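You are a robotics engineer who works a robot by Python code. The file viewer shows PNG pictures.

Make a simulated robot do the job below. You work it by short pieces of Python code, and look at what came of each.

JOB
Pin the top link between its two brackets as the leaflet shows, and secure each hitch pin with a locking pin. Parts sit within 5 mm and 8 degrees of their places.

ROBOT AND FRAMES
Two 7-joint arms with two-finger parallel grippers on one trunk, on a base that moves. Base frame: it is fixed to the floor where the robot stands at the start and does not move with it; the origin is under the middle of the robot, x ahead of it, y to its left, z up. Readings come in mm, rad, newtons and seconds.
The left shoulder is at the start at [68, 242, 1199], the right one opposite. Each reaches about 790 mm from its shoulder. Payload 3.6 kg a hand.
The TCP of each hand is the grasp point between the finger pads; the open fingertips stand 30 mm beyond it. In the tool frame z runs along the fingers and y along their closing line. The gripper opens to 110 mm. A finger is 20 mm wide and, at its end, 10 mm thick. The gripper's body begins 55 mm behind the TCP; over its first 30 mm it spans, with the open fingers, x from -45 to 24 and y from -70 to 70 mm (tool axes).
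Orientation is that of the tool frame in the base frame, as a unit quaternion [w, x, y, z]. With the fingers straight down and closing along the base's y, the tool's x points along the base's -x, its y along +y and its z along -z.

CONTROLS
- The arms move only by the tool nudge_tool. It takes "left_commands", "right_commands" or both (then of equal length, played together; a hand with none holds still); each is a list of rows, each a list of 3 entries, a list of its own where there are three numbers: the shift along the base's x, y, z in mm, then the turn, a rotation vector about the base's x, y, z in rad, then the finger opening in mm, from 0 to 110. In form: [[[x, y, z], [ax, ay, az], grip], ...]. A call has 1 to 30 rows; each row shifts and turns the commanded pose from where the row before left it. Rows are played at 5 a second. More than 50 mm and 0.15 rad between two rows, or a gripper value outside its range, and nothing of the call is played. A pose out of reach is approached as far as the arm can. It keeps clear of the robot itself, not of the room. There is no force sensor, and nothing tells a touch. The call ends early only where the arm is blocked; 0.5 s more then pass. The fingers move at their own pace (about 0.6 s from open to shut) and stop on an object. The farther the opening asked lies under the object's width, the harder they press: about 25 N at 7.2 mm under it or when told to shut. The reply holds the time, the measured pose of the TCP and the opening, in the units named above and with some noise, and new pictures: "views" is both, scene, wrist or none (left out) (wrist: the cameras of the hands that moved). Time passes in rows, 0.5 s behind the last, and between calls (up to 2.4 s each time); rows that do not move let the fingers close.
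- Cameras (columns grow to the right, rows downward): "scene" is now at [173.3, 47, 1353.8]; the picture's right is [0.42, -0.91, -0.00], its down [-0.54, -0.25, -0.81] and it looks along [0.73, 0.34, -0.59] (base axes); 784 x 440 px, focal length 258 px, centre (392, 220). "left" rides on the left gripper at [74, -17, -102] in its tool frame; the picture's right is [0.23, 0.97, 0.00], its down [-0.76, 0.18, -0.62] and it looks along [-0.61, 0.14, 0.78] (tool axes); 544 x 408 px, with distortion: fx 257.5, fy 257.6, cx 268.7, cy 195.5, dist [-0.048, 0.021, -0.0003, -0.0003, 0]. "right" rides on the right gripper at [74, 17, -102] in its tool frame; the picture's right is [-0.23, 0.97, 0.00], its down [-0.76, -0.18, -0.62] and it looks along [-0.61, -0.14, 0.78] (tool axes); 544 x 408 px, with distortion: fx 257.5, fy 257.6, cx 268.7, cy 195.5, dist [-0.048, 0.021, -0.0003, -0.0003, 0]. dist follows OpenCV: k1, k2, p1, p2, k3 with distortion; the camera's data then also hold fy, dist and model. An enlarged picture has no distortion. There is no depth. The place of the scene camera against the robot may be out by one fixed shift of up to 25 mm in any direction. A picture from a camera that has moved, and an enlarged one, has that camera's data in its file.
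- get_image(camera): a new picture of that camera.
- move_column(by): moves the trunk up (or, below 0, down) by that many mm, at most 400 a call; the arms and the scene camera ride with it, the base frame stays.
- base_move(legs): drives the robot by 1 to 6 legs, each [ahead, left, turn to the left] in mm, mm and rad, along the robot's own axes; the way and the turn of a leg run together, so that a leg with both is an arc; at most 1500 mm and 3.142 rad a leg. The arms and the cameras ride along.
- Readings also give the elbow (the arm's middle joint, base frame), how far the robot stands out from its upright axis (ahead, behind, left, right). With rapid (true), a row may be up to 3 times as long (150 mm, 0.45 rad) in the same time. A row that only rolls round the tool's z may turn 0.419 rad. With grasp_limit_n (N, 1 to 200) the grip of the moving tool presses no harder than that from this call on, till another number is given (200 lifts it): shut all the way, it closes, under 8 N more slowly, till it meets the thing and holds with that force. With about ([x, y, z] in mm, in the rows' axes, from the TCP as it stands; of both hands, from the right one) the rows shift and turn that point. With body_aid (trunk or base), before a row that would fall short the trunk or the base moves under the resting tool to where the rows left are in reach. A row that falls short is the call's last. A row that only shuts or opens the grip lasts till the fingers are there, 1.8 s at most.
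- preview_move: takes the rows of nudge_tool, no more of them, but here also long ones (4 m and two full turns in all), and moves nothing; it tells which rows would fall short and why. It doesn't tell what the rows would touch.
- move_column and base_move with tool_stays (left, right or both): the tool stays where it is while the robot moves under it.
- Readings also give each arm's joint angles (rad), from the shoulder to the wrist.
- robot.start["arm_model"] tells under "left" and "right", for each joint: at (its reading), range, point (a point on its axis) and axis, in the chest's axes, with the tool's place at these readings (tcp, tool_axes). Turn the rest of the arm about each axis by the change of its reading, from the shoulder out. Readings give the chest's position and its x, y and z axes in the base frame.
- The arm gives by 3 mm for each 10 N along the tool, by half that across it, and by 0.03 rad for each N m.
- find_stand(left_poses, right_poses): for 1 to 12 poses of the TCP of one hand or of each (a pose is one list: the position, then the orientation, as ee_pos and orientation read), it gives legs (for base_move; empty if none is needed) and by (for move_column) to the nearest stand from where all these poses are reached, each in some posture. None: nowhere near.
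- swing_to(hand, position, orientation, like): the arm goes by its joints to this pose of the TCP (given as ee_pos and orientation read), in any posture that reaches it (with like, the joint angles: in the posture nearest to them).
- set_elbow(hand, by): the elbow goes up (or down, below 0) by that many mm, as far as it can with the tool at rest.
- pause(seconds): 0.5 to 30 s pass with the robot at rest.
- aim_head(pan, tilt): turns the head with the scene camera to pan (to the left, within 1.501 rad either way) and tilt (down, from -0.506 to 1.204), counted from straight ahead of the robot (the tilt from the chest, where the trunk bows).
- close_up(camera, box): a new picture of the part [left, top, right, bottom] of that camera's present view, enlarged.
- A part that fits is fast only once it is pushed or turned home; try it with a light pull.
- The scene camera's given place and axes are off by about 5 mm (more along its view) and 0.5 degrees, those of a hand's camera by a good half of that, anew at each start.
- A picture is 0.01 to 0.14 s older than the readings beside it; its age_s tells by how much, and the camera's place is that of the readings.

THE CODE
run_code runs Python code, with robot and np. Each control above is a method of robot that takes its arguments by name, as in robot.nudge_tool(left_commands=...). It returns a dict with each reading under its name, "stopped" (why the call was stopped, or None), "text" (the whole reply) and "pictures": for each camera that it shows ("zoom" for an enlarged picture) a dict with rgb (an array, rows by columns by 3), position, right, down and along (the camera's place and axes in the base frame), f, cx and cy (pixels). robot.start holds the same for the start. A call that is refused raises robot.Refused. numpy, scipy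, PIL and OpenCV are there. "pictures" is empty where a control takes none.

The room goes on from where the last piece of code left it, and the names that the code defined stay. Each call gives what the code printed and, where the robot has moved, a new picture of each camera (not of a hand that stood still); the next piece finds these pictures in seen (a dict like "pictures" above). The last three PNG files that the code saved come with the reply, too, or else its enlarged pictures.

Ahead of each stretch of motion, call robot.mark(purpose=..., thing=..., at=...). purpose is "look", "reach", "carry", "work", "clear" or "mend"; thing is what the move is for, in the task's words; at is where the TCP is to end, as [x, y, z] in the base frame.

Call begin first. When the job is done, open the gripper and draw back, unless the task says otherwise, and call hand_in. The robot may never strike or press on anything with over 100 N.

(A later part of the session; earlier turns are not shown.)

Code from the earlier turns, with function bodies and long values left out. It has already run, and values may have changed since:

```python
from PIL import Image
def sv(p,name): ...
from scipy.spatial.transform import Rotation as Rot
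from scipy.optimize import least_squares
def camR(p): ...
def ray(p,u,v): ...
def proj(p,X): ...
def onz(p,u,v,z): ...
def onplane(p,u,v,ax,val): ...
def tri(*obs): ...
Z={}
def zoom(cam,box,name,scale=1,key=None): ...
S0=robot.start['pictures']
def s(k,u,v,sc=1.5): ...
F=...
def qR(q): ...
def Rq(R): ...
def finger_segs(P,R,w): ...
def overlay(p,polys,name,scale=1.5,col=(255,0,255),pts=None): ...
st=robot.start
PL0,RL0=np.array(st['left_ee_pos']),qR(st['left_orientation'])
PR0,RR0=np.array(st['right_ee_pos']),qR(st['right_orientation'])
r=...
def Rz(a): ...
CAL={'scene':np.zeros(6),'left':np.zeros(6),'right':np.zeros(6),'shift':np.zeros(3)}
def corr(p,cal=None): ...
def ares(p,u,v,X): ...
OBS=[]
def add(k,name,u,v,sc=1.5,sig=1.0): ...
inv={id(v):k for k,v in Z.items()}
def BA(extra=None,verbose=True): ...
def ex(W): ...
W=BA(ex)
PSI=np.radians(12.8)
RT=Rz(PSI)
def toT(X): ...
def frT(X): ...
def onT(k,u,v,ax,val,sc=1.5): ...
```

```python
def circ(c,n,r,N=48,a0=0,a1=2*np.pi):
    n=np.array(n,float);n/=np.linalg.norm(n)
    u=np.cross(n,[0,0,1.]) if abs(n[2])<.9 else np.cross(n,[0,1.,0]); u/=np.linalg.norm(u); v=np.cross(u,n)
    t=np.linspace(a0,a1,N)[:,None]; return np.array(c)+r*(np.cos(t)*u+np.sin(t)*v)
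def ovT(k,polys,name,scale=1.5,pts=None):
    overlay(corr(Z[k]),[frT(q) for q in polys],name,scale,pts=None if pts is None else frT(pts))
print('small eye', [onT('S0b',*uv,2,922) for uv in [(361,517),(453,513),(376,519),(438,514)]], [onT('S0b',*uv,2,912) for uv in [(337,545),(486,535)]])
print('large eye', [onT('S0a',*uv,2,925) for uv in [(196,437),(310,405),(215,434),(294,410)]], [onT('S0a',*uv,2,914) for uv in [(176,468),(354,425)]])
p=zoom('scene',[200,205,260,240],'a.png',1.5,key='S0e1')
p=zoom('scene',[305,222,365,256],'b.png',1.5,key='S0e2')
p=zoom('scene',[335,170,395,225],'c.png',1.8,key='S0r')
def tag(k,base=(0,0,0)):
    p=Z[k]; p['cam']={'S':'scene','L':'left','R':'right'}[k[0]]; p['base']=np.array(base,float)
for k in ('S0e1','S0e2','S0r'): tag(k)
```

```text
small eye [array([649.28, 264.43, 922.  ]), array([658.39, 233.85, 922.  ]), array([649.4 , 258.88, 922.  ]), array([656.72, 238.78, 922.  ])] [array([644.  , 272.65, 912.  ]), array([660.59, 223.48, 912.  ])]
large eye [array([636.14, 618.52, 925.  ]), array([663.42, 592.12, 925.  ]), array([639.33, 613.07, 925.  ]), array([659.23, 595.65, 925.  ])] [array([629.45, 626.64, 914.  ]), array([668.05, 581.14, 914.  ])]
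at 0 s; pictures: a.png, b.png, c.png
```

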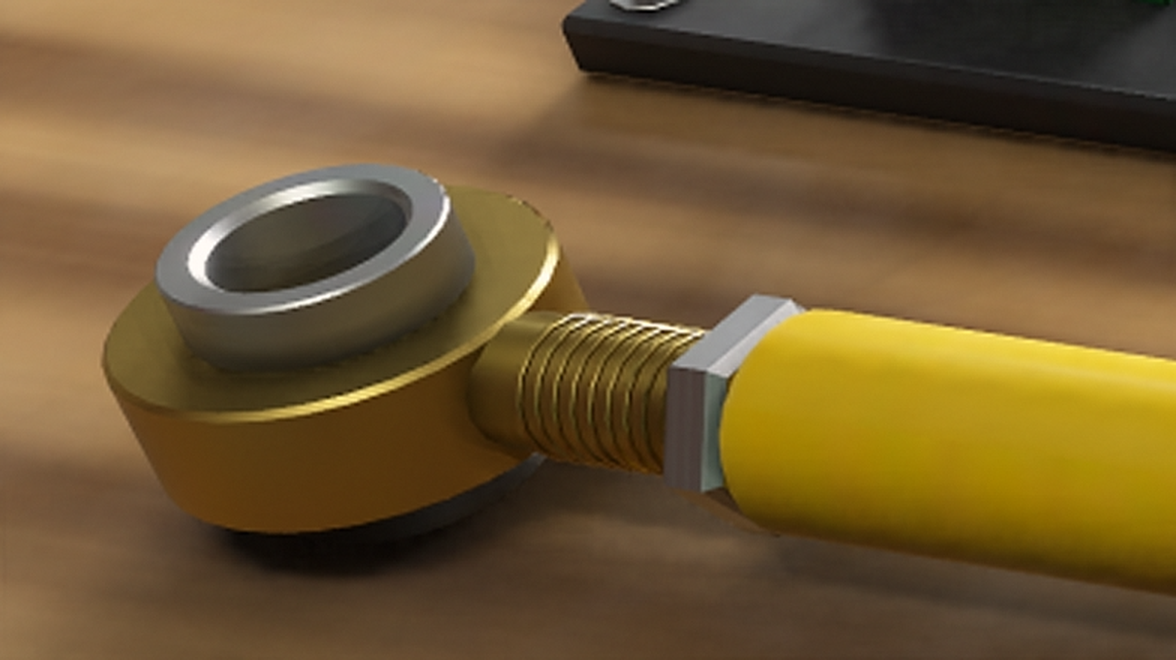

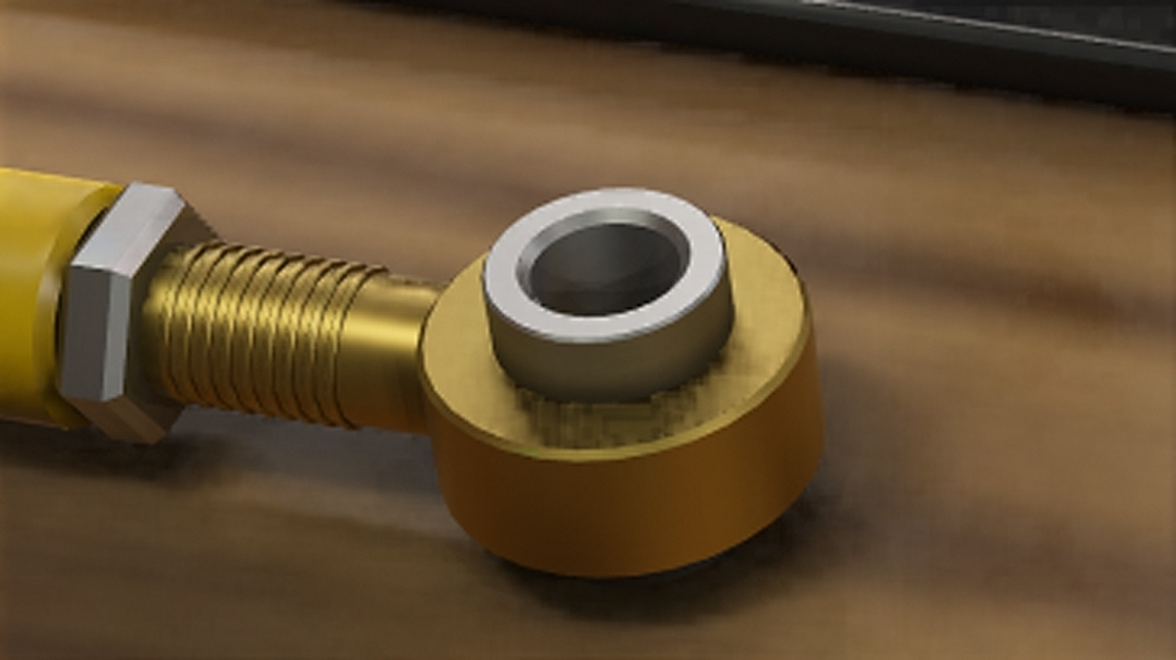

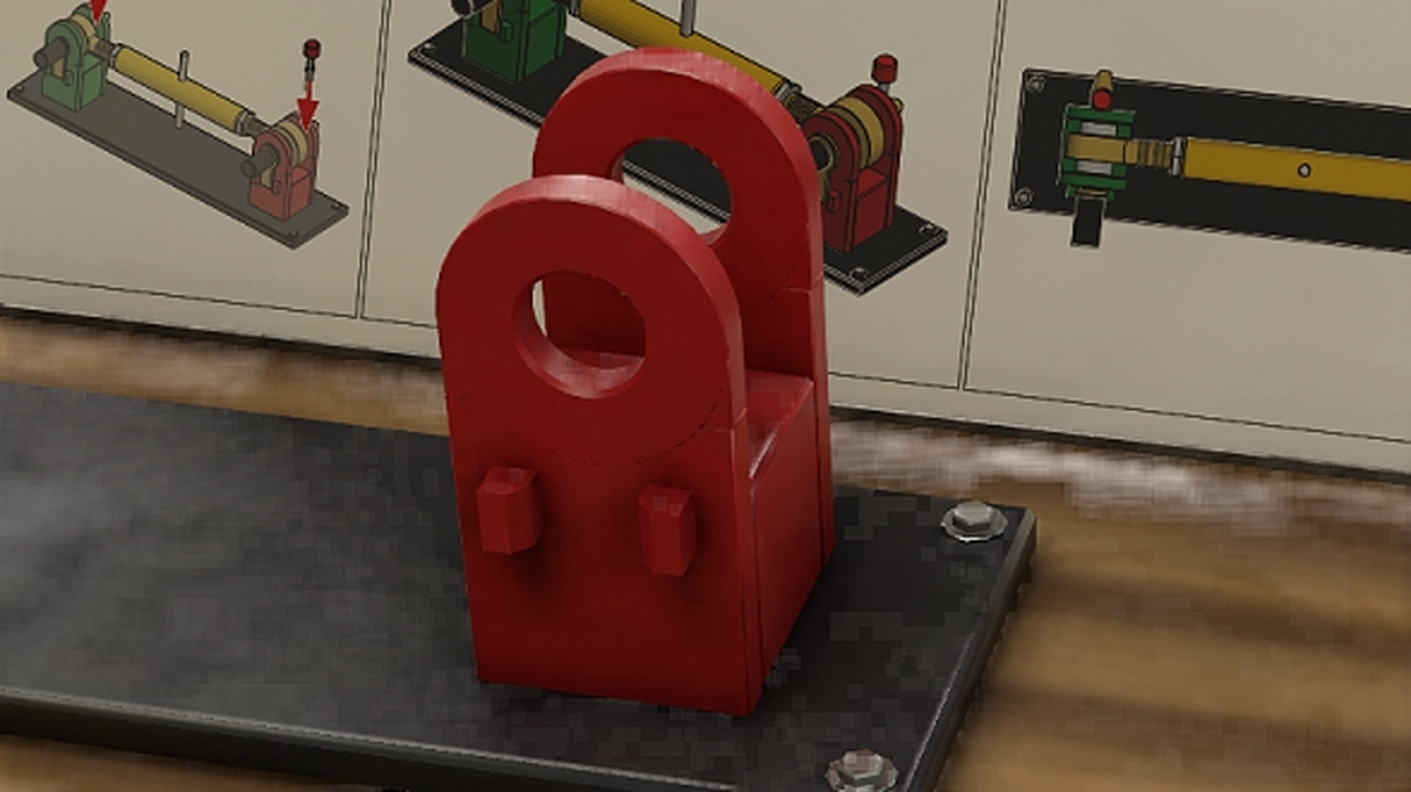

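```python
print('thin top',onT('S0c',417,72,0,773.5),'collar',onT('S0c',398,184,0,773.5),[onT('S0c',*uv,2,1040) for uv in[(383,70),(452,76)]])
print('thick top',onT('S0c',755,107,0,776),'collar',onT('S0c',722,222,0,776),[onT('S0c',*uv,2,1040) for uv in[(718,103),(793,113)]])
print('flags',[onT('S0c',*uv,2,992) for uv in[(370,252),(425,257),(705,294),(768,301)]])
print('leaflet top',[tri(s('S0b',1090,292),s('S0b',1090,292))[1] if 0 else 0])
c=corr(dict(S0['scene'],cam='scene',base=np.zeros(3)))
for uv,b in (((441.5,110),32.7),((316,103.5),451)):
    o,d=ray(c,*uv);o=toT(o);d=toT(d);print(o+d*(b-o[1])/d[1])
AM=robot.start['arm_model']
def fk(h,q,full=False):
    m=AM[h]; R=np.eye(3);t=np.zeros(3);pts=[];axs=[]
    for i in range(7):
        p=np.array(m['point'][i]);a=np.array(m['axis'][i]);a=a/np.linalg.norm(a)
        pts.append(R@p+t);axs.append(R@a)
        Ri=Rot.from_rotvec(a*(q[i]-m['at'][i])).as_matrix()
        t=R@(p-Ri@p)+t;R=R@Ri
    P=R@np.array(m['tcp'])+t;Rt=R@np.array(m['tool_axes']).T
    return (P,Rt,np.array(pts),np.array(axs)) if full else (P,Rt)
for h in AM:
    P,R,pts,axs=fk(h,np.zeros(7),True);print(h,P,R,pts,axs,sep='\n')
def tool(zt,xt):
    zt=np.array(zt,float);zt/=np.linalg.norm(zt);xt=np.array(xt,float);xt-=zt*(xt@zt);xt/=np.linalg.norm(xt)
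    return np.c_[xt,np.cross(zt,xt),zt]
def pose(P,R): return [frT(P).tolist(),Rq(RT@R)]
d=np.radians
sn,cs=np.sin,np.cos
LP=[pose([648,444,919],tool([sn(d(10)),0,-cs(d(10))],[0,-1,0])),pose([797,397,979],tool([cs(d(10)),0,-sn(d(10))],[0,1,0]))]
RP=[pose([776,-150,1030],tool([0,0,-1],[1,0,0])),pose([620,232,976],tool([1,0,0],[0,0,1])),pose([735,232,976],tool([1,0,0],[0,0,1])),pose([774,-39,1030],tool([0,0,-1],[1,0,0])),pose([735,595,976],tool([1,0,0],[0,0,1])),pose([857,595,1040],tool([0,0,-1],[-1,0,0]))]
for a,b in ((LP,RP[:3]),(LP,RP)):
    try: print(robot.find_stand(left_poses=a,right_poses=b)['text'])
    except Exception as e: print(e)
```

```text
thin top [ 773.5   -38.28 1025.26] collar [773.5  -38.48 979.64] [array([ 745.41,  -25.6 , 1040.  ]), array([ 746.39,  -47.69, 1040.  ])]
thick top [ 776.   -149.04 1024.48] collar [ 776.  -149.5  978.2] [array([ 747.56, -130.61, 1040.  ]), array([ 746.33, -153.16, 1040.  ])]
flags [array([710.07, -29.2 , 992.  ]), array([711.14, -46.83, 992.  ]), array([ 709.91, -134.08,  992.  ]), array([ 710.38, -153.19,  992.  ])]
leaflet top [0]
[1104.49   32.7  1134.93]
[1045.28  451.   1146.33]
left
[  19.9   241.73 -789.74]
[[-1. -0.  0.]
 [-0.  1.  0.]
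 [-0.  0. -1.]]
[[  19.4   173.5     0.2 ]
 [  19.39  241.5     0.22]
 [  19.49  241.55  -93.35]
 [  48.82  241.58 -311.78]
 [  19.71  241.62 -403.92]
 [  19.8   241.65 -599.78]
 [  19.84  241.7  -654.79]]
[[ 0.   -1.   -0.  ]
 [ 1.    0.    0.  ]
 [-0.   -0.    1.  ]
 [-0.   -1.   -0.  ]
 [-0.   -0.    1.  ]
 [-0.   -0.87  0.5 ]
 [-0.   -0.    1.  ]]
right
[  19.57 -241.82 -789.69]
[[-1.  0.  0.]
 [ 0.  1.  0.]
 [-0.  0. -1.]]
[[  19.4  -173.9     0.2 ]
 [  19.41 -241.9     0.18]
 [  19.47 -241.93  -93.4 ]
 [  48.75 -241.86 -311.77]
 [  19.63 -241.77 -403.96]
 [  19.65 -241.78 -599.76]
 [  19.56 -241.78 -654.77]]
[[ 0.   -1.   -0.  ]
 [-1.   -0.   -0.  ]
 [ 0.    0.   -1.  ]
 [-0.   -1.   -0.  ]
 [ 0.    0.   -1.  ]
 [ 0.   -0.87 -0.5 ]
 [ 0.    0.   -1.  ]]
a pose must be a list of 7 entries
a pose must be a list of 7 entries
at 0 s; pictures: none, as the robot has not moved
```

```python
def pose(P,R): return frT(P).tolist()+Rq(RT@R)
LP=[pose([648,444,919],tool([sn(d(10)),0,-cs(d(10))],[0,-1,0])),pose([797,397,979],tool([cs(d(10)),0,-sn(d(10))],[0,1,0]))]
RP=[pose([776,-150,1015],tool([0,0,-1],[1,0,0])),pose([620,232,976],tool([1,0,0],[0,0,1])),pose([735,232,976],tool([1,0,0],[0,0,1])),pose([774,-39,1015],tool([0,0,-1],[1,0,0])),pose([735,595,976],tool([1,0,0],[0,0,1])),pose([857,595,1040],tool([0,0,-1],[-1,0,0]))]
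for a,b in ((LP,RP[:3]),(LP,RP)):
    try: print(robot.find_stand(left_poses=a,right_poses=b)['text'])
    except Exception as e: print(e)
# fast kinematics
def rodr(a,t):
    K=np.array([[0,-a[2],a[1]],[a[2],0,-a[0]],[-a[1],a[0],0]]);return np.eye(3)+np.sin(t)*K+(1-np.cos(t))*K@K
KIN={}
for h in AM:
    m=AM[h];KIN[h]=(np.array(m['point']),np.array([np.array(a)/np.linalg.norm(a) for a in m['axis']]),np.array(m['at']),np.array(m['tcp']),np.array(m['tool_axes']).T,np.array(m['range']))
def fk(h,q,full=False):
    p0,a0,at,tcp,Rt0,rg=KIN[h];R=np.eye(3);t=np.zeros(3);pts=[];axs=[]
    for i in range(7):
        pts.append(R@p0[i]+t);axs.append(R@a0[i]);Ri=rodr(a0[i],q[i]-at[i]);t=R@(p0[i]-Ri@p0[i])+t;R=R@Ri
    return (R@tcp+t,R@Rt0,np.array(pts),np.array(axs)) if full else (R@tcp+t,R@Rt0)
def ik(h,P,R,q0,it=60,mid=0.0):
    q=np.array(q0,float);rg=KIN[h][5]
    for i in range(it):
        p,r,pts,axs=fk(h,q,True)
        e=np.r_[(P-p)/300,Rot.from_matrix(R@r.T).as_rotvec()]
        J=np.r_[np.cross(axs,p-pts).T/300,axs.T]
        m=np.minimum(q-rg[:,0],rg[:,1]-q)
        if np.linalg.norm(e)<1e-3 and (mid==0 or i>15): break
        Jp=J.T@np.linalg.inv(J@J.T+2e-3*np.eye(6))
        dq=Jp@e
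        if mid and i<it-8:
            g=np.where(m<0.5,(0.5-m),0)*np.sign(rg.mean(1)-q); dq+=mid*(np.eye(7)-np.linalg.pinv(J)@J)@g
        dq*=min(1,0.4/max(np.abs(dq).max(),1e-9))
        q=np.clip(q+dq,rg[:,0],rg[:,1])
    return q,np.linalg.norm(e),np.minimum(q-rg[:,0],rg[:,1]-q).min()
CH_R=np.array(st['chest axes']).T
def chestT(stand,dz=0):  # stand=(a,b,yaw) in bench axes
    Rb=Rz(stand[2]);return np.array([stand[0],stand[1],0])+Rb@np.array([49,0,1201+dz]),Rb@CH_R
def ikT(h,P,R,q0,ch,**k):
    return ik(h,ch[1].T@(np.array(P,float)-ch[0]),ch[1].T@R,q0,**k)
def ptsT(h,q,ch):
    p,r,pts,axs=fk(h,q,True);return pts@ch[1].T+ch[0]
rng=np.random.default_rng(0)
def sols(h,P,R,ch,n=20):
    rg=KIN[h][5];out=[]
    for i in range(n):
        q,e,m=ikT(h,P,R,rng.uniform(rg[:,0],rg[:,1]),ch,mid=0.5)
        if e<3e-3: out.append((m,q))
    out.sort(key=lambda x:-x[0]);return out
for stand in [(230,330,0),(260,400,0),(280,470,0)]:
    ch=chestT(stand);print(stand)
    for h,L in (('left',LP),('right',RP)):
        for ps in L:
            o=sols(h,toT(ps[:3]),RT.T@qR(ps[3:]),ch,12)
            print('  ',h,toT(ps[:3]),len(o),(o[0][0].round(2),o[0][1],ptsT(h,o[0][1],ch)[3]) if o else None)
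```

```text
legs: [[150.0, 150.0, 0.0], [0.0, 0.0, 0.524]]
by: 0.0
legs: [[225.0, 375.0, 0.0], [0.0, 0.0, 1.047]]
by: 100.0
(230, 330, 0)
   left [648. 444. 919.] 5 (np.float64(0.43), array([ 1.91,  0.49, -2.13,  2.08, -2.19,  1.29, -0.28]), array([ 581.88,  697.55, 1241.78]))
   left [797. 397. 979.] 5 (np.float64(0.48), array([ 0.97,  0.42, -1.34,  1.87,  2.19,  1.63,  2.53]), array([ 522.81,  672.95, 1004.92]))
   right [ 776. -150. 1015.] 6 (np.float64(0.47), array([ 1.56,  1.01, -1.3 ,  1.16, -2.39,  2.06, -0.56]), array([ 487.73, -160.68, 1179.2 ]))
   right [620. 232. 976.] 3 (np.float64(0.2), array([ 1.08,  0.5 , -1.97,  2.31,  0.2 , -2.58, -0.44]), array([ 523.1 ,  -38.41, 1020.81]))
   right [735. 232. 976.] 3 (np.float64(0.46), array([ 1.22,  0.53, -1.84,  2.05,  0.07, -2.03, -0.66]), array([ 544.73,  -45.35, 1058.56]))
   right [ 774.  -39. 1015.] 10 (np.float64(0.54), array([ 2.01,  0.9 , -2.03,  1.42, -1.85,  1.66, -0.04]), array([ 506.49, -140.11, 1250.83]))
   right [735. 595. 976.] 0 None
   right [ 857.  595. 1040.] 0 None
(260, 400, 0)
   left [648. 444. 919.] 3 (np.float64(0.46), array([ 1.72,  0.34, -1.91,  2.06, -2.35,  1.56, -0.24]), array([ 631.82,  719.17, 1194.39]))
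   left [797. 397. 979.] 4 (np.float64(0.62), array([ 0.97,  0.22, -1.41,  1.81,  0.05, -1.82,  0.42]), array([561.38, 681.74, 993.02]))
   right [ 776. -150. 1015.] 8 (np.float64(0.51), array([ 2.01,  1.09, -2.06,  1.09, -1.88,  1.74, -0.58]), array([ 491.16, -107.05, 1234.98]))
   right [620. 232. 976.] 4 (np.float64(0.05), array([ 0.93,  0.8 , -1.96,  2.46, -0.21, -2.31, -0.64]), array([ 489.13,  -47.07, 1024.84]))
   right [735. 232. 976.] 5 (np.float64(0.29), array([ 0.61,  0.77, -1.23,  2.22, -0.42, -1.53, -1.16]), array([447.14, -40.09, 987.04]))
   right [ 774.  -39. 1015.] 7 (np.float64(0.39), array([ 1.42,  1.08, -1.13,  1.45, -2.48,  2.15, -0.42]), array([ 495.12, -104.61, 1162.37]))
   right [735. 595. 976.] 0 None
   right [ 857.  595. 1040.] 0 None
(280, 470, 0)
   left [648. 444. 919.] 1 (np.float64(0.26), array([ 1.49,  0.15, -1.68,  1.93, -2.6 ,  1.89, -0.37]), array([ 653.07,  730.22, 1128.28]))
   left [797. 397. 979.] 4 (np.float64(0.41), array([ 1.1 ,  0.01, -1.58,  1.65,  0.23, -2.01,  0.64]), array([ 603.95,  686.33, 1019.13]))
   right [ 776. -150. 1015.] 7 (np.float64(0.43), array([ 2.01,  0.39,  2.13,  0.85,  0.44,  1.54, -1.51]), array([ 618.84,   85.34, 1266.29]))
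   right [620. 232. 976.] 0 None
   right [735. 232. 976.] 8 (np.float64(0.21), array([ 1.16,  1.04, -1.92,  2.31, -0.28, -1.78, -0.66]), array([ 498.51,  -27.06, 1096.21]))
   right [ 774.  -39. 1015.] 8 (np.float64(0.67), array([ 1.63,  1.21, -1.44,  1.36,  2.18, -1.98, -2.34]), array([ 485.23,  -53.61, 1191.62]))
   right [735. 595. 976.] 7 (np.float64(0.24), array([ 0.89, -0.16, -1.6 ,  1.54,  1.63,  2.06,  0.8 ]), array([554.83, 305.58, 976.12]))
   right [ 857.  595. 1040.] 0 None
at 0 s; pictures: scene
```

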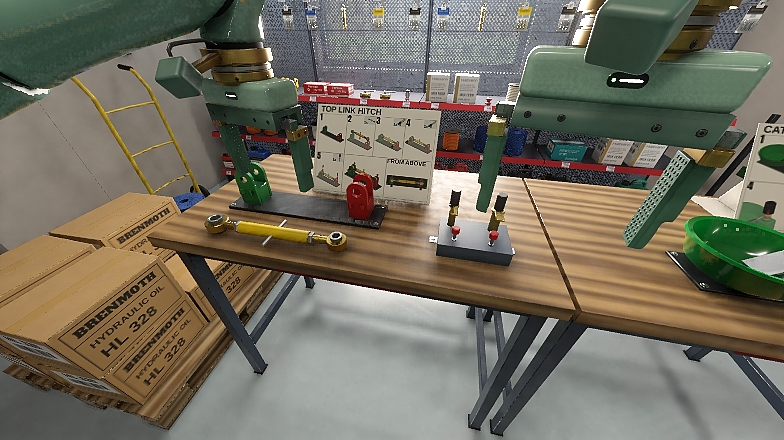

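```python
c=corr(dict(S0['scene'],cam='scene',base=np.zeros(3)))
print('pallet',[toT(onz(c,u,v,0)) for u,v in[(163,428),(222,363),(283,293),(5,372)]],'legs',[toT(onz(c,u,v,0)) for u,v in[(260,373),(474,428),(497,433)]])
print('box corner',[toT(onz(c,u,v,z)) for u,v,z in[(62,343,700),(62,343,600),(62,343,500)]])
# closed form IK (chest frame), zero-pose geometry
L1v=np.array([29.3,0,-312.]);L2v=np.array([-29.1,0,-288.])
def Ry(t): return rodr(np.array([0,1.,0]),t)
def wrap(a): return (a+np.pi)%(2*np.pi)-np.pi
def aik(h,P,R,sw=np.linspace(-np.pi,np.pi,73)[:-1]):
    sgn=1 if h=='left' else -1; S=np.array([19.4,241.7*sgn,0.2]); Wc=P-R[:,2]*190.; D=Wc-S; dist=np.linalg.norm(D)
    l1,l2=np.linalg.norm(L1v),np.linalg.norm(L2v); cg=(dist**2-l1**2-l2**2)/(2*l1*l2)
    if abs(cg)>1: return np.zeros((0,7)),np.zeros((0,3))
    q4=np.arccos(cg)+np.arctan2(29.3,312)+np.arctan2(29.1,288)
    R4=Ry(-q4); v=L1v+R4@L2v; v/=np.linalg.norm(v); n=D/dist
    A=np.c_[v,[0,1,0],np.cross(v,[0,1,0])]
    e1=np.cross(n,[0,0,1.]);e1/=np.linalg.norm(e1);e2=np.cross(n,e1)
    Y=np.cos(sw)[:,None]*e1+np.sin(sw)[:,None]*e2
    B=np.stack([np.tile(n,(len(sw),1)),Y,np.cross(n,Y)],2); R3=B@A.T
    E=S+R3@L1v
    eu=Rot.from_matrix(R3).as_euler('YXZ')
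    Rw=np.transpose(R3@R4,(0,2,1))@R@np.diag([-1,1,-1.])
    a6=np.array([0,-0.866,0.5*sgn]); out=[];Es=[]
    c6=(Rw[:,2,2]-0.25)/0.75; ok=c6>-1
    for alt in (0,1):
        y,x,z=(eu.T if not alt else (eu[:,0]+np.pi,np.pi-eu[:,1],eu[:,2]+np.pi))
        q1=wrap(-y);q2=wrap(sgn*x);q3=wrap(sgn*z)
        for s6 in (1,-1):
            q6=s6*np.arccos(np.clip(c6,-1,1)); R6=Rot.from_rotvec(q6[:,None]*a6).as_matrix()
            t5=np.arctan2(Rw[:,1,2],Rw[:,0,2])-np.arctan2(R6[:,1,2],R6[:,0,2])
            M=np.transpose(Rot.from_rotvec(t5[:,None]*[0,0,1.]).as_matrix()@R6,(0,2,1))@Rw
            t7=np.arctan2(M[:,1,0],M[:,0,0])
            Q=np.c_[q1,q2,q3,np.full(len(sw),q4),wrap(sgn*t5),q6,wrap(sgn*t7)]
            out.append(Q[ok]);Es.append(E[ok])
    return np.vstack(out),np.vstack(Es)
def marg(h,Q): rg=KIN[h][5];return np.minimum(Q-rg[:,0],rg[:,1]-Q).min(-1)
for h in ('left','right'):
    P,R=fk(h,KIN[h][2]);Q,E=aik(h,P,R);i=np.abs(Q-KIN[h][2]).sum(1).argmin();print(Q[i],KIN[h][2],fk(h,Q[i])[0]-P)
def aikT(h,P,R,ch,**k):
    Q,E=aik(h,ch[1].T@(np.array(P,float)-ch[0]),ch[1].T@R,**k);return Q,E,E@ch[1].T+ch[0]
def best(h,P,R,ch,neg3=True):
    Q,E,Ew=aikT(h,P,R,ch)
    if not len(Q): return -1,None,None
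    m=marg(h,Q); m=np.minimum(m,Q[:,3]-0.35); m=np.where((Ew[:,2]>960)|(Ew[:,0]<500),m,-1); m=np.where(np.abs(E[:,1])+0.5*np.maximum(E[:,0]-100,0)>230,m,-1)
    if neg3: m=np.where(Q[:,2]<0.5,m,-1)
    i=m.argmax();return m[i],Q[i],Ew[i]
def lean(t,yaw,cam=-1):
    z=np.array([sn(t)*cs(yaw),sn(t)*sn(yaw),-cs(t)]);x=cam*np.array([cs(t)*cs(yaw),cs(t)*sn(yaw),sn(t)]);return tool(z,x)
PO=[('left',[648,444,919],tool([sn(d(10)),0,-cs(d(10))],[0,-1,0])),('left',[797,397,979],tool([cs(d(10)),0,-sn(d(10))],[0,1,0])),('left',[810,397,994],tool([sn(d(15)),0,-cs(d(15))],[0,1,0])),
('right',[776,-150,1015],tool([0,0,-1],[1,0,0])),('right',[776,-150,1075],tool([0,0,-1],[1,0,0])),('right',[630,232,976],tool([1,0,0],[0,0,1])),('right',[745,232,976],tool([1,0,0],[0,0,1])),
('right',[630,595,976],tool([1,0,0],[0,0,1])),('right',[745,595,976],tool([1,0,0],[0,0,1])),('right',[847,585,1045],lean(d(30),d(45),1)),('right',[857,232,1045],lean(d(30),d(0),1))]
res=[]
for a in (260,300,340):
  for b in (400,440,480,520,560):
    for yw in (0,10,20,30):
      for dz in (0,80):
        ch=chestT((a,b,d(yw)),dz); ms=[best(*p,ch)[0] for p in PO]; res.append((min(ms),a,b,yw,dz,np.array(ms)))
res.sort(key=lambda x:-x[0])
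for r_ in res[:20]: print(r_[1:5],r_[5])
```

```text
pallet [array([ 328.3 , 1007.64,    0.  ]), array([607.74, 958.38,   0.  ]), array([1060.21,  893.69,    0.  ]), array([ 344.75, 1954.37,    0.  ])] legs [array([607.04, 744.12,   0.  ]), array([ 608.3 , -266.41,    0.  ]), array([ 611.57, -359.3 ,    0.  ])]
box corner [array([342.28, 894.38, 700.  ]), array([ 366.72, 1032.42,  600.  ]), array([ 391.16, 1170.45,  500.  ])]
[ 2.38  1.12 -1.78  1.85  2.86 -2.38  1.66] [ 2.39  1.12 -1.8   1.85  2.86 -2.37  1.65] [-0.08 -0.14  0.18]
[ 2.31  0.22 -1.59  1.53 -1.69  2.1  -2.51] [ 2.32  0.22 -1.6   1.53 -1.68  2.09 -2.51] [-0.14 -0.35  0.24]
(340, 520, 0, 80) [0.39 0.25 0.23 0.52 0.56 0.25 0.37 0.39 0.4  0.63 0.47]
(300, 520, 0, 80) [0.4  0.23 0.18 0.15 0.23 0.27 0.45 0.41 0.4  0.59 0.64]
(260, 480, 0, 0) [0.53 0.38 0.29 0.21 0.14 0.03 0.29 0.24 0.28 0.41 0.78]
(300, 520, 0, 0) [ 0.39  0.25  0.2   0.24  0.17 -0.01  0.19  0.37  0.4   0.6   0.61]
(260, 440, 10, 0) [ 0.46  0.32  0.14  0.7   0.67 -0.03  0.18  0.1   0.32  0.57  0.6 ]
(260, 400, 0, 0) [ 0.46  0.63  0.55  0.74  0.7   0.07  0.32 -1.   -1.   -1.    0.81]
(260, 400, 0, 80) [ 0.5   0.61  0.54  0.7   0.74  0.34  0.56 -1.   -1.   -1.    0.84]
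(260, 400, 10, 0) [ 0.54  0.44  0.28  0.7   0.73 -0.    0.2  -1.    0.18  0.43  0.61]
(260, 400, 10, 80) [ 0.48  0.42  0.26  0.85  0.69  0.28  0.45 -1.   -1.    0.42  0.64]
(260, 400, 20, 0) [ 0.38  0.25 -1.    0.8   0.75 -0.05  0.1  -0.03  0.37  0.72  0.44]
(260, 400, 20, 80) [ 0.35  0.23 -1.    0.86  0.82  0.24  0.37 -1.    0.33  0.71  0.47]
(260, 400, 30, 0) [ 0.19 -1.   -1.    0.55  0.56 -0.07  0.03 -1.    0.44  0.86  0.3 ]
(260, 400, 30, 80) [ 0.18 -1.   -1.    0.61  0.55  0.23  0.31  0.37  0.51  0.88  0.33]
(260, 440, 0, 0) [ 0.56  0.51  0.43  0.54  0.5   0.03  0.29 -1.   -1.    0.27  0.79]
(260, 440, 0, 80) [ 0.52  0.48  0.41  0.49  0.53  0.31  0.54 -1.   -1.    0.26  0.81]
(260, 440, 10, 80) [ 0.4   0.29 -1.    0.68  0.7   0.26  0.44 -1.    0.28  0.56  0.62]
(260, 440, 20, 0) [ 0.27 -1.   -1.    0.81  0.78 -0.06  0.09 -1.    0.49  0.85  0.44]
(260, 440, 20, 80) [ 0.24 -1.   -1.    0.77  0.81  0.23  0.36  0.37  0.46  0.84  0.46]
(260, 440, 30, 0) [-1.   -1.   -1.    0.6   0.6  -0.06  0.04  0.41  0.4   0.74  0.31]
(260, 440, 30, 80) [-1.   -1.   -1.    0.66  0.6   0.23  0.32  0.47  0.62  0.76  0.34]
at 0 s; pictures: none, as the robot has not moved
```

```python
from scipy.spatial.transform import Slerp
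def interp(P0,R0,P1,R1,n):
    rv=Rot.from_matrix(R1@R0.T).as_rotvec()
    return [(np.array(P0)+(np.array(P1)-np.array(P0))*t,Rot.from_rotvec(rv*t).as_matrix()@R0) for t in np.linspace(0,1,n+1)[1:]]
def dp(h,path,ch,br,step=0.45,show=True):
    prev=None;hist=[]
    for P,R in path:
        Q,E,Ew=aikT(h,P,R,ch)
        if not len(Q): return -9,None
        m=np.minimum(marg(h,Q),Q[:,3]-0.35); m=np.where((Ew[:,2]>960)|(Ew[:,0]<500),m,-1); m=np.where(np.abs(E[:,1])+0.5*np.maximum(E[:,0]-100,0)>230,m,-1)
        k=(np.sign(Q[:,5])==br)&(Q[:,2]<0.5)&(m>-.3);Q=Q[k];m=m[k]
        if not len(Q): return -8,None
        if prev is None: sc=m;bk=None
        else:
            D=np.abs(Q[:,None]-prev[0][None]).max(2); T_=np.where(D<step,prev[1][None]-0.01*D,-5); bk=T_.argmax(1); sc=np.minimum(m,T_.max(1))
        prev=(Q,sc);hist.append((Q,bk))
    i=prev[1].argmax();sc=prev[1][i];qs=[]
    for Q,bk in hist[::-1]:
        qs.append(Q[i]); i=bk[i] if bk is not None else 0
    return sc,np.array(qs[::-1])
def RyT(t): return Ry(-t)   # pitch the hand forward by t
Rpick=tool([sn(d(10)),0,-cs(d(10))],[0,-1,0])
def flip_path(sg):
    p=[(np.array([648,444,919.]),Rpick)]+interp([648,444,919],Rpick,[660,440,1060],Rpick,3)
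    for t in np.linspace(0,1,17)[1:]: p.append((np.array([660+70*t,440-30*t,1070]),Rpick@Rz(sg*np.pi*t)))
    R2=tool([cs(d(10)),0,-sn(d(10))],[0,1,0])
    p+=interp(*p[-1],[797,397,1060],R2,8); p+=interp(*p[-1],[797,397,979],R2,3);p+=interp(*p[-1],[810,397,994],tool([sn(d(15)),0,-cs(d(15))],[0,1,0]),8)
    return p
def pin_path(b0,b1):
    Rv=tool([0,0,-1],[1,0,0]);Rh=tool([1,0,0],[0,0,1])
    p=[(np.array([775,b0,1015.]),Rv)]+interp([775,b0,1015],Rv,[775,b0,1075],Rv,2)
    p+=interp(*p[-1],[635,min(b1,300),1000],Rh,12);p+=interp(*p[-1],[635,b1,976],Rh,6);p+=interp(*p[-1],[745,b1,976],Rh,3);return p
for stand,dz in [((260,400,0),0),((260,400,0),80),((270,450,0),80),((280,500,0),60),((280,540,0),60)]:
    ch=chestT(stand,dz);print(stand,dz)
    for br in (1,-1):
        for sg in (1,-1):
            sc,qs=dp('left',flip_path(sg),ch,br)
            if sc>-1: print('  L',br,sg,round(sc,2),qs[0],qs[-9],qs[-1])
        for b0,b1 in((-150,232),(-39,595)):
            sc,qs=dp('right',pin_path(b0,b1),ch,br)
            if sc>-1: print('  R',br,b1,round(sc,2),qs[0],qs[-1])
```

```text
(260, 400, 0) 0
  R 1 232 -0.17 [ 1.09  0.86 -0.27  1.1   2.78  2.7  -1.36] [-0.    0.23 -0.43  2.19  2.13  0.75  0.68]
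  L -1 -1 0.38 [ 1.1   0.35 -1.27  2.06  1.79 -2.38 -2.33] [ 1.64  0.08 -2.13  1.81  0.75 -2.07  1.27] [ 1.58  0.15 -1.46  1.4   1.78 -1.89  0.26]
  R -1 232 -0.17 [ 1.35  1.07 -0.94  1.1   2.06 -2.21 -2.42] [ 0.81  0.8  -1.44  2.19 -0.32 -1.65 -1.01]
(260, 400, 0) 80
  L 1 -1 -0.14 [ 0.58  0.19 -0.93  1.94  2.52  2.49 -1.52] [ 0.78  0.19 -1.36  1.61  1.95  1.57  2.62] [ 1.06 -0.   -0.94  1.34  2.91  2.17  1.73]
  R 1 232 -0.13 [ 0.92  0.63  0.12  1.06  2.48  2.55 -1.44] [-0.05  0.23 -0.44  1.95  1.76  0.58  1.19]
  L -1 -1 0.41 [ 1.56  0.3  -2.    1.94  1.48 -1.45 -2.5 ] [ 1.37  0.09 -2.09  1.61  0.46 -1.97  1.17] [ 1.4   0.13 -1.46  1.34  1.56 -1.77  0.18]
  R -1 232 0.02 [ 0.93  0.8  -0.19  1.06  1.6  -2.37 -2.51] [ 0.98  0.71 -1.82  1.95 -0.31 -1.8  -0.62]
(270, 450, 0) 80
  L 1 -1 -0.11 [ 0.63  0.08 -1.03  1.84  2.5   2.49 -1.42] [ 0.81  0.04 -1.43  1.49  1.92  1.65  2.62] [ 1.05 -0.16 -0.91  1.22  2.81  2.17  1.74]
  L -1 -1 0.39 [ 1.49  0.17 -1.92  1.84  1.52 -1.56 -2.44] [ 0.93  0.05 -1.56  1.49 -0.07 -1.75  0.61] [ 1.45 -0.01 -1.54  1.22  1.6  -1.72  0.22]
  R -1 232 0.03 [ 1.03  0.88 -0.31  0.86  1.57 -2.19 -2.74] [ 0.32  0.8  -1.03  2.   -0.78 -1.21 -1.03]
(280, 500, 0) 60
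  L 1 -1 -0.12 [ 0.76 -0.03 -1.15  1.76  2.56  2.52 -1.3 ] [ 1.13 -0.12 -1.78  1.39  2.14  1.94  2.72] [ 1.15 -0.27 -0.99  1.09  2.9   2.13  1.85]
  R 1 595 -0.2 [ 0.84  0.78 -0.04  1.24  2.7   2.65 -1.33] [ 0.78 -0.07 -1.58  1.46  1.61  1.89  1.01]
  L -1 -1 0.24 [ 1.2   0.07 -1.58  1.76  1.56 -2.01 -2.37] [ 0.96 -0.1  -1.59  1.39  0.01 -1.83  0.63] [ 1.53 -0.17 -1.6   1.09  1.68 -1.7   0.24]
  R -1 595 -0.08 [ 0.94  1.02 -0.48  1.24  1.88 -2.25 -2.38] [ 0.78 -0.07 -1.58  1.46 -0.33 -1.89 -0.93]
(280, 540, 0) 60
  R -1 595 -0.04 [ 0.93  0.91 -0.23  1.07  1.71 -2.37 -2.52] [ 0.75  0.06 -1.56  1.61 -0.36 -1.87 -0.96]
at 0 s; pictures: none, as the robot has not moved
```

```python
def pin_path(b0,b1,rho,ymid=0,pmid=None):
    Rv=tool([0,0,-1],[cs(rho),sn(rho),0]);Rh=Ry(-np.pi/2)@Rv
    p=[(np.array([775,b0,1015.]),Rv)]+interp([775,b0,1015],Rv,[775,b0,1075],Rv,2)
    Pm=[690,(b0+min(b1,300))/2,1080] if pmid is None else pmid
    p+=interp(*p[-1],Pm,Rz(ymid)@Ry(-np.pi/4)@Rv,7)
    p+=interp(*p[-1],[635,min(b1,300),1000],Rh,7);p+=interp(*p[-1],[635,b1,976],Rh,6);p+=interp(*p[-1],[745,b1,976],Rh,3);return p
for stand,dz,bb in [((260,400,0),80,(-150,232)),((280,530,0),80,(-39,595))]:
    ch=chestT(stand,dz);print(stand,dz)
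    for rho in (0,45,90,135,180,-135,-90,-45):
        for br in (1,-1):
            o=[dp('right',pin_path(*bb,d(rho),d(y)),ch,br)+(y,) for y in (-40,0,40)]
            sc,qs,y=max(o,key=lambda x:x[0])
            if sc>-.1: print('  ',rho,br,y,round(sc,2),qs[0],qs[16],qs[-1])
```

```text
(260, 400, 0) 80
   0 1 -40 -0.04 [ 0.92  0.63  0.12  1.06  2.48  2.55 -1.44] [ 0.15  0.76 -1.14  2.25  1.44  1.47  1.17] [ 0.36  0.64 -1.05  1.95  1.69  1.24  1.32]
   0 -1 -40 -0.04 [ 0.93  0.8  -0.19  1.06  1.6  -2.37 -2.51] [ 1.22  0.59 -2.35  2.25  0.34 -2.76  0.07] [ 1.51  0.39 -2.54  1.95  0.44 -2.37  0.18]
   45 1 -40 -0.04 [ 0.92  0.63  0.12  1.06  2.48  2.55 -2.23] [ 0.15  0.76 -1.14  2.25  1.44  1.47  0.38] [ 0.36  0.64 -1.05  1.95  1.69  1.24  0.53]
   90 1 -40 -0.04 [ 0.92  0.72 -0.03  1.06  2.72  2.47 -2.86] [ 0.15  0.76 -1.14  2.25  1.44  1.47 -0.4 ] [ 0.36  0.64 -1.05  1.95  1.69  1.24 -0.25]
   135 -1 -40 -0.04 [ 1.19  1.05 -0.94  1.06  1.9  -1.95  1.34] [ 0.06  0.72 -1.04  2.25 -0.91 -1.38  2.75] [ 0.22  0.56 -0.86  1.95 -0.87 -1.08  2.66]
   180 -1 -40 -0.04 [ 1.26  1.07 -1.08  1.06  1.95 -1.88  0.54] [ 1.07  0.69 -2.18  2.25 -0.03 -2.45  2.85] [ 1.3   0.59 -2.22  1.95  0.04 -2.11  2.89]
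   -135 -1 -40 -0.04 [ 1.26  1.07 -1.08  1.06  1.95 -1.88 -0.25] [ 1.22  0.59 -2.35  2.25  0.34 -2.76  2.43] [ 1.51  0.39 -2.54  1.95  0.44 -2.37  2.53]
   -90 1 -40 -0.04 [0.92 0.63 0.12 1.06 2.48 2.55 0.13] [ 0.15  0.76 -1.14  2.25  1.44  1.47  2.74] [ 0.36  0.64 -1.05  1.95  1.69  1.24  2.89]
   -90 -1 -40 -0.04 [ 1.26  1.07 -1.08  1.06  1.95 -1.88 -1.03] [ 1.22  0.59 -2.35  2.25  0.34 -2.76  1.64] [ 1.51  0.39 -2.54  1.95  0.44 -2.37  1.75]
   -45 1 -40 -0.04 [ 0.92  0.63  0.12  1.06  2.48  2.55 -0.66] [ 0.15  0.76 -1.14  2.25  1.44  1.47  1.95] [ 0.36  0.64 -1.05  1.95  1.69  1.24  2.1 ]
   -45 -1 -40 -0.04 [ 1.26  1.07 -1.08  1.06  1.95 -1.88 -1.82] [ 1.22  0.59 -2.35  2.25  0.34 -2.76  0.86] [ 1.51  0.39 -2.54  1.95  0.44 -2.37  0.96]
(280, 530, 0) 80
   0 -1 0 -0.08 [ 0.86  0.84 -0.12  1.1   1.63 -2.39 -2.52] [-0.08  0.94 -0.93  2.32 -0.96 -1.36 -1.  ] [ 0.68  0.02 -1.51  1.51 -0.48 -1.78 -0.98]
   45 -1 40 -0.08 [-0.96  2.54 -0.28  1.1  -2.88 -1.01  1.97] [-0.08  0.94 -0.93  2.32 -0.96 -1.36 -1.78] [ 0.68  0.02 -1.51  1.51 -0.48 -1.78 -1.76]
   90 -1 40 -0.08 [-0.96  2.54 -0.28  1.1  -2.88 -1.01  1.19] [-0.08  0.94 -0.93  2.32 -0.96 -1.36 -2.57] [ 0.68  0.02 -1.51  1.51 -0.48 -1.78 -2.55]
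   135 1 40 -0.07 [-0.96  2.54 -0.28  1.1  -0.28  1.01  3.01] [-0.08  0.94 -0.93  2.32  1.41  1.36 -0.98] [ 0.57  0.01 -1.38  1.51  1.51  1.63 -1.29]
   135 -1 0 -0.08 [-0.97  2.2   0.34  1.1   2.62 -1.2   0.88] [-0.08  0.94 -0.93  2.32 -0.96 -1.36  2.93] [ 0.68  0.02 -1.51  1.51 -0.48 -1.78  2.95]
   180 1 40 0.02 [-0.93  2.32  0.08  1.1  -0.85  1.09  2.49] [-0.08  0.94 -0.93  2.32  1.41  1.36 -1.76] [ 0.57  0.01 -1.38  1.51  1.51  1.63 -2.08]
   180 -1 0 -0.08 [-0.97  2.2   0.34  1.1   2.62 -1.2   0.1 ] [-0.08  0.94 -0.93  2.32 -0.96 -1.36  2.14] [ 0.68  0.02 -1.51  1.51 -0.48 -1.78  2.16]
   -135 1 40 -0.02 [-0.93  2.32  0.08  1.1  -0.85  1.09  1.7 ] [-0.18  0.89 -0.82  2.32  1.43  1.26 -2.53] [ 0.57  0.01 -1.38  1.51  1.51  1.63 -2.86]
   -135 -1 0 -0.08 [-0.97  2.2   0.34  1.1   2.62 -1.2  -0.69] [-0.08  0.94 -0.93  2.32 -0.96 -1.36  1.36] [ 0.68  0.02 -1.51  1.51 -0.48 -1.78  1.38]
   -90 -1 0 -0.08 [-0.97  2.2   0.34  1.1   2.62 -1.2  -1.47] [-0.08  0.94 -0.93  2.32 -0.96 -1.36  0.57] [ 0.68  0.02 -1.51  1.51 -0.48 -1.78  0.59]
   -45 -1 0 -0.08 [-0.97  2.2   0.34  1.1   2.62 -1.2  -2.26] [-0.08  0.94 -0.93  2.32 -0.96 -1.36 -0.21] [ 0.68  0.02 -1.51  1.51 -0.48 -1.78 -0.19]
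at 0 s; pictures: none, as the robot has not moved
```

```python
def pin_path(b0,b1,rho,ymid=0):
    Rv=tool([0,0,-1],[cs(rho),sn(rho),0]);Rh=Ry(-np.pi/2)@Rv
    p=[(np.array([775,b0,1015.]),Rv)]+interp([775,b0,1015],Rv,[775,b0,1070],Rv,2)
    p+=interp(*p[-1],[745,b0+40,1050],Rz(ymid)@Ry(-np.pi/4)@Rv,7)
    p+=interp(*p[-1],[670,b0+160,1000],Rh,7);p+=interp(*p[-1],[635,min(b1,300),976],Rh,6);p+=interp(*p[-1],[635,b1,976],Rh,6);p+=interp(*p[-1],[745,b1,976],Rh,3);return p
for stand,dz,bb in [((240,380,0),80,(-150,232)),((240,380,0),0,(-150,232)),((250,530,0),80,(-39,595))]:
    ch=chestT(stand,dz);print(stand,dz)
    for rho in (0,45,90,180,-90,-45):
        for br in (1,-1):
            o=[dp('right',pin_path(*bb,d(rho),d(y)),ch,br)+(y,) for y in (-30,0)]
            sc,qs,y=max(o,key=lambda x:x[0])
            if sc>-.1: print('  ',rho,br,y,round(sc,2),qs[0],qs[16],qs[-1])
```

```text
(240, 380, 0) 80
   0 -1 0 0.33 [ 0.99  0.76 -0.26  1.01  1.57 -2.34 -2.49] [-0.4   0.94 -0.16  2.09 -1.16 -0.69 -0.87] [ 0.07  0.26 -0.55  1.88 -1.04 -0.71 -1.58]
   180 -1 0 0.33 [ 1.19  0.96 -0.87  1.01  1.85 -2.    0.6 ] [-0.4   0.94 -0.16  2.09 -1.16 -0.69  2.27] [ 0.07  0.26 -0.55  1.88 -1.04 -0.71  1.56]
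   -90 -1 0 0.33 [ 1.19  0.96 -0.87  1.01  1.85 -2.   -0.97] [-0.4   0.94 -0.16  2.09 -1.16 -0.69  0.7 ] [ 0.07  0.26 -0.55  1.88 -1.04 -0.71 -0.01]
   -45 -1 0 0.33 [ 1.19  0.96 -0.87  1.01  1.85 -2.   -1.76] [-0.4   0.94 -0.16  2.09 -1.16 -0.69 -0.09] [ 0.07  0.26 -0.55  1.88 -1.04 -0.71 -0.8 ]
(240, 380, 0) 0
   0 -1 0 0.07 [ 1.4   1.01 -0.98  1.05  2.04 -2.21 -2.4 ] [-0.54  1.09  0.07  2.33 -0.77 -0.76 -1.09] [ 0.16  0.33 -0.6   2.12 -0.63 -0.93 -1.85]
   45 -1 -30 -0.01 [ 1.14  0.77 -0.24  1.05  1.86 -2.74 -2.97] [-0.43  0.63  0.23  2.33 -0.28 -0.37 -2.82] [ 0.05  0.14 -0.43  2.12 -0.63 -0.72 -2.93]
   90 -1 -30 0.07 [ 1.55  1.04 -1.26  1.05  2.11 -2.07  2.26] [-0.43  0.63  0.23  2.33 -0.28 -0.37  2.67] [ 0.05  0.14 -0.43  2.12 -0.63 -0.72  2.57]
   180 -1 0 0.07 [ 1.55  1.04 -1.26  1.05  2.11 -2.07  0.68] [-0.54  1.09  0.07  2.33 -0.77 -0.76  2.05] [ 0.16  0.33 -0.6   2.12 -0.63 -0.93  1.29]
   -90 -1 0 0.07 [ 1.55  1.04 -1.26  1.05  2.11 -2.07 -0.89] [-0.54  1.09  0.07  2.33 -0.77 -0.76  0.48] [ 0.16  0.33 -0.6   2.12 -0.63 -0.93 -0.28]
   -45 -1 0 0.07 [ 1.55  1.04 -1.26  1.05  2.11 -2.07 -1.67] [-0.54  1.09  0.07  2.33 -0.77 -0.76 -0.3 ] [ 0.16  0.33 -0.6   2.12 -0.63 -0.93 -1.06]
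(250, 530, 0) 80
   0 -1 -30 0.3 [ 1.05  0.83 -0.35  0.89  1.57 -2.21 -2.65] [-0.35  1.31 -0.42  2.05 -1.06 -1.07 -0.46] [ 0.6  -0.02 -1.32  1.43 -0.68 -1.53 -1.12]
   180 -1 -30 0.31 [ 1.17  0.95 -0.76  0.89  1.79 -2.02  0.47] [-0.43  1.24 -0.29  2.05 -1.11 -0.98  2.64] [ 0.6  -0.02 -1.32  1.43 -0.68 -1.53  2.02]
   -90 -1 -30 0.31 [ 1.17  0.95 -0.76  0.89  1.79 -2.02 -1.1 ] [-0.19  1.37 -0.62  2.05 -1.   -1.16  1.16] [ 0.6  -0.02 -1.32  1.43 -0.68 -1.53  0.45]
   -45 -1 -30 0.31 [ 1.17  0.95 -0.76  0.89  1.79 -2.02 -1.89] [-0.19  1.37 -0.62  2.05 -1.   -1.16  0.38] [ 0.6  -0.02 -1.32  1.43 -0.68 -1.53 -0.34]
at 0 s; pictures: none, as the robot has not moved
```

```python
ST=dict(robot.start); LOG=[]
def upd(r):
    for k,v in r.items():
        if k not in('pictures','text'): ST[k]=v
    LOG.append(r)
    if r.get('stopped'): print('STOPPED',r['stopped'])
    return r
def TP(h): return toT(np.array(ST[h+'_ee_pos'])),RT.T@qR(ST[h+'_orientation'])
def show(hs=('left','right')):
    x=ST['robot x, y, heading'];print('t',ST['time_s'],'base',toT([x[0],x[1],0])[:2],round(np.degrees(x[2]-PSI),2),'chest',toT(ST['chest position']),'tilt',ST['chest axes'][2])
    for h in hs:
        P,R=TP(h);print(h,P,'x',np.round(R[:,0],3).tolist(),'z',np.round(R[:,2],3).tolist(),'grip',ST[h+'_grip_width'],'q',np.array(ST[h+'_joint angles']),'elbow',toT(ST[h+'_elbow']))
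def zoom(cam,box,name=None,scale=1.5,key=None):
    p=robot.close_up(camera=cam,box=[int(round(x)) for x in box])['pictures']['zoom']
    p['cam']=cam;p['base']=np.array(ST['robot x, y, heading'],float)
    p['tool']={h:(np.array(ST[h+'_ee_pos']),qR(ST[h+'_orientation'])) for h in('left','right')};p['grip']={h:ST[h+'_grip_width'] for h in('left','right')}
    if name: Image.fromarray(p['rgb']).resize((int(p['rgb'].shape[1]*scale),int(p['rgb'].shape[0]*scale)),Image.LANCZOS).save(name)
    if key: Z[key]=p
    return p
tg=frT([245,390,0]);th=PSI
V=np.array([[sn(th)/th,-(1-cs(th))/th],[(1-cs(th))/th,sn(th)/th]]);leg=np.linalg.solve(V,tg[:2]);print(leg)
robot.mark(purpose='reach',thing='top link',at=frT([648,444,919]).tolist())
upd(robot.aim_head(pan=0.0,tilt=0.95))
upd(robot.move_column(by=80))
r=upd(robot.base_move(legs=[[float(leg[0]),float(leg[1]),float(th)]]));print(r['text']);show()
```

```text
[200.42 415.74]
time_s: 5.9
left_ee_pos: [480.5, 863.5, 1280.5]
left_orientation: [0.001, -0.115, 0.993, 0.001]
left_grip_width: 110.1
left_joint angles: [2.412, 1.056, -1.943, 1.772, 2.796, -2.251, 1.504]
left_elbow: [219.1, 964.5, 1392.8]
right_ee_pos: [556.4, 519.9, 1318.9]
right_orientation: [-0.001, -0.115, 0.993, 0.001]
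right_grip_width: 109.9
right_joint angles: [2.313, 0.187, -1.712, 1.445, -1.597, 2.026, -2.583]
right_elbow: [503.3, 239.9, 1467.9]
trunk travel left (down, up): [-394.0, 369.0]
robot x, y, heading: [153.4, 436.7, 0.226]
stands out: [468.0, 310.0, 572.0, 336.0]
chest position: [181.9, 442.6, 1280.6]
chest axes: [[0.971, 0.2263, -0.0766], [-0.227, 0.9739, 0.0006], [0.0747, 0.0168, 0.9971]]
head pan, tilt: [-0.002, 0.948]
t 5.9 base [246.34 391.86] 0.15 chest [ 275.44  391.3  1280.6 ] tilt [0.0747, 0.0168, 0.9971]
left [ 659.87  735.59 1280.5 ] x [-1.0, -0.007, -0.002] z [0.002, 0.002, -1.0] grip 110.1 q [ 2.41  1.06 -1.94  1.77  2.8  -2.25  1.5 ] elbow [ 427.34  891.99 1392.8 ]
right [ 657.76  383.71 1318.9 ] x [-1.0, -0.007, 0.002] z [-0.002, 0.002, -1.0] grip 109.9 q [ 2.31  0.19 -1.71  1.45 -1.6   2.03 -2.58] elbow [ 543.94  122.43 1467.9 ]
at 6 s; pictures: scene, right, left
```

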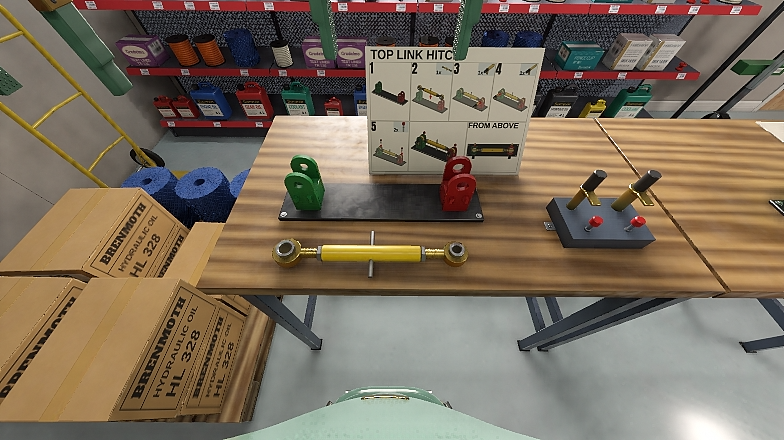

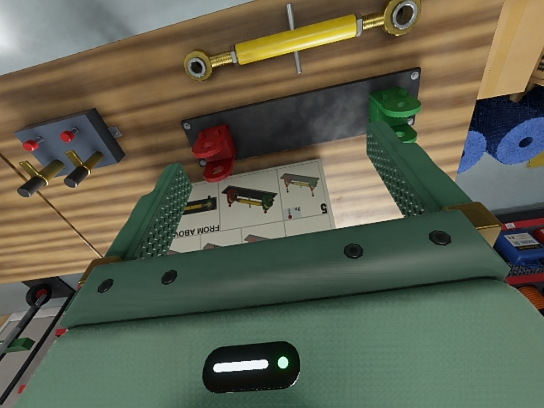

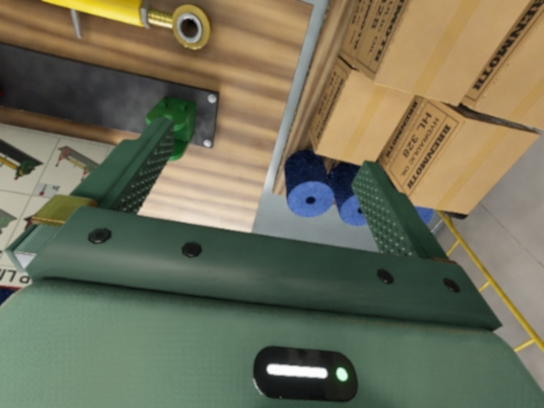

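```python
zoom('scene',[262,150,392,290],'a.png',1.8,key='S1a')
zoom('scene',[400,150,500,275],'b.png',1.8,key='S1b')
zoom('scene',[538,162,672,252],'c.png',1.8,key='S1c');
```

```text
at 6 s; pictures: a.png, b.png, c.png
```

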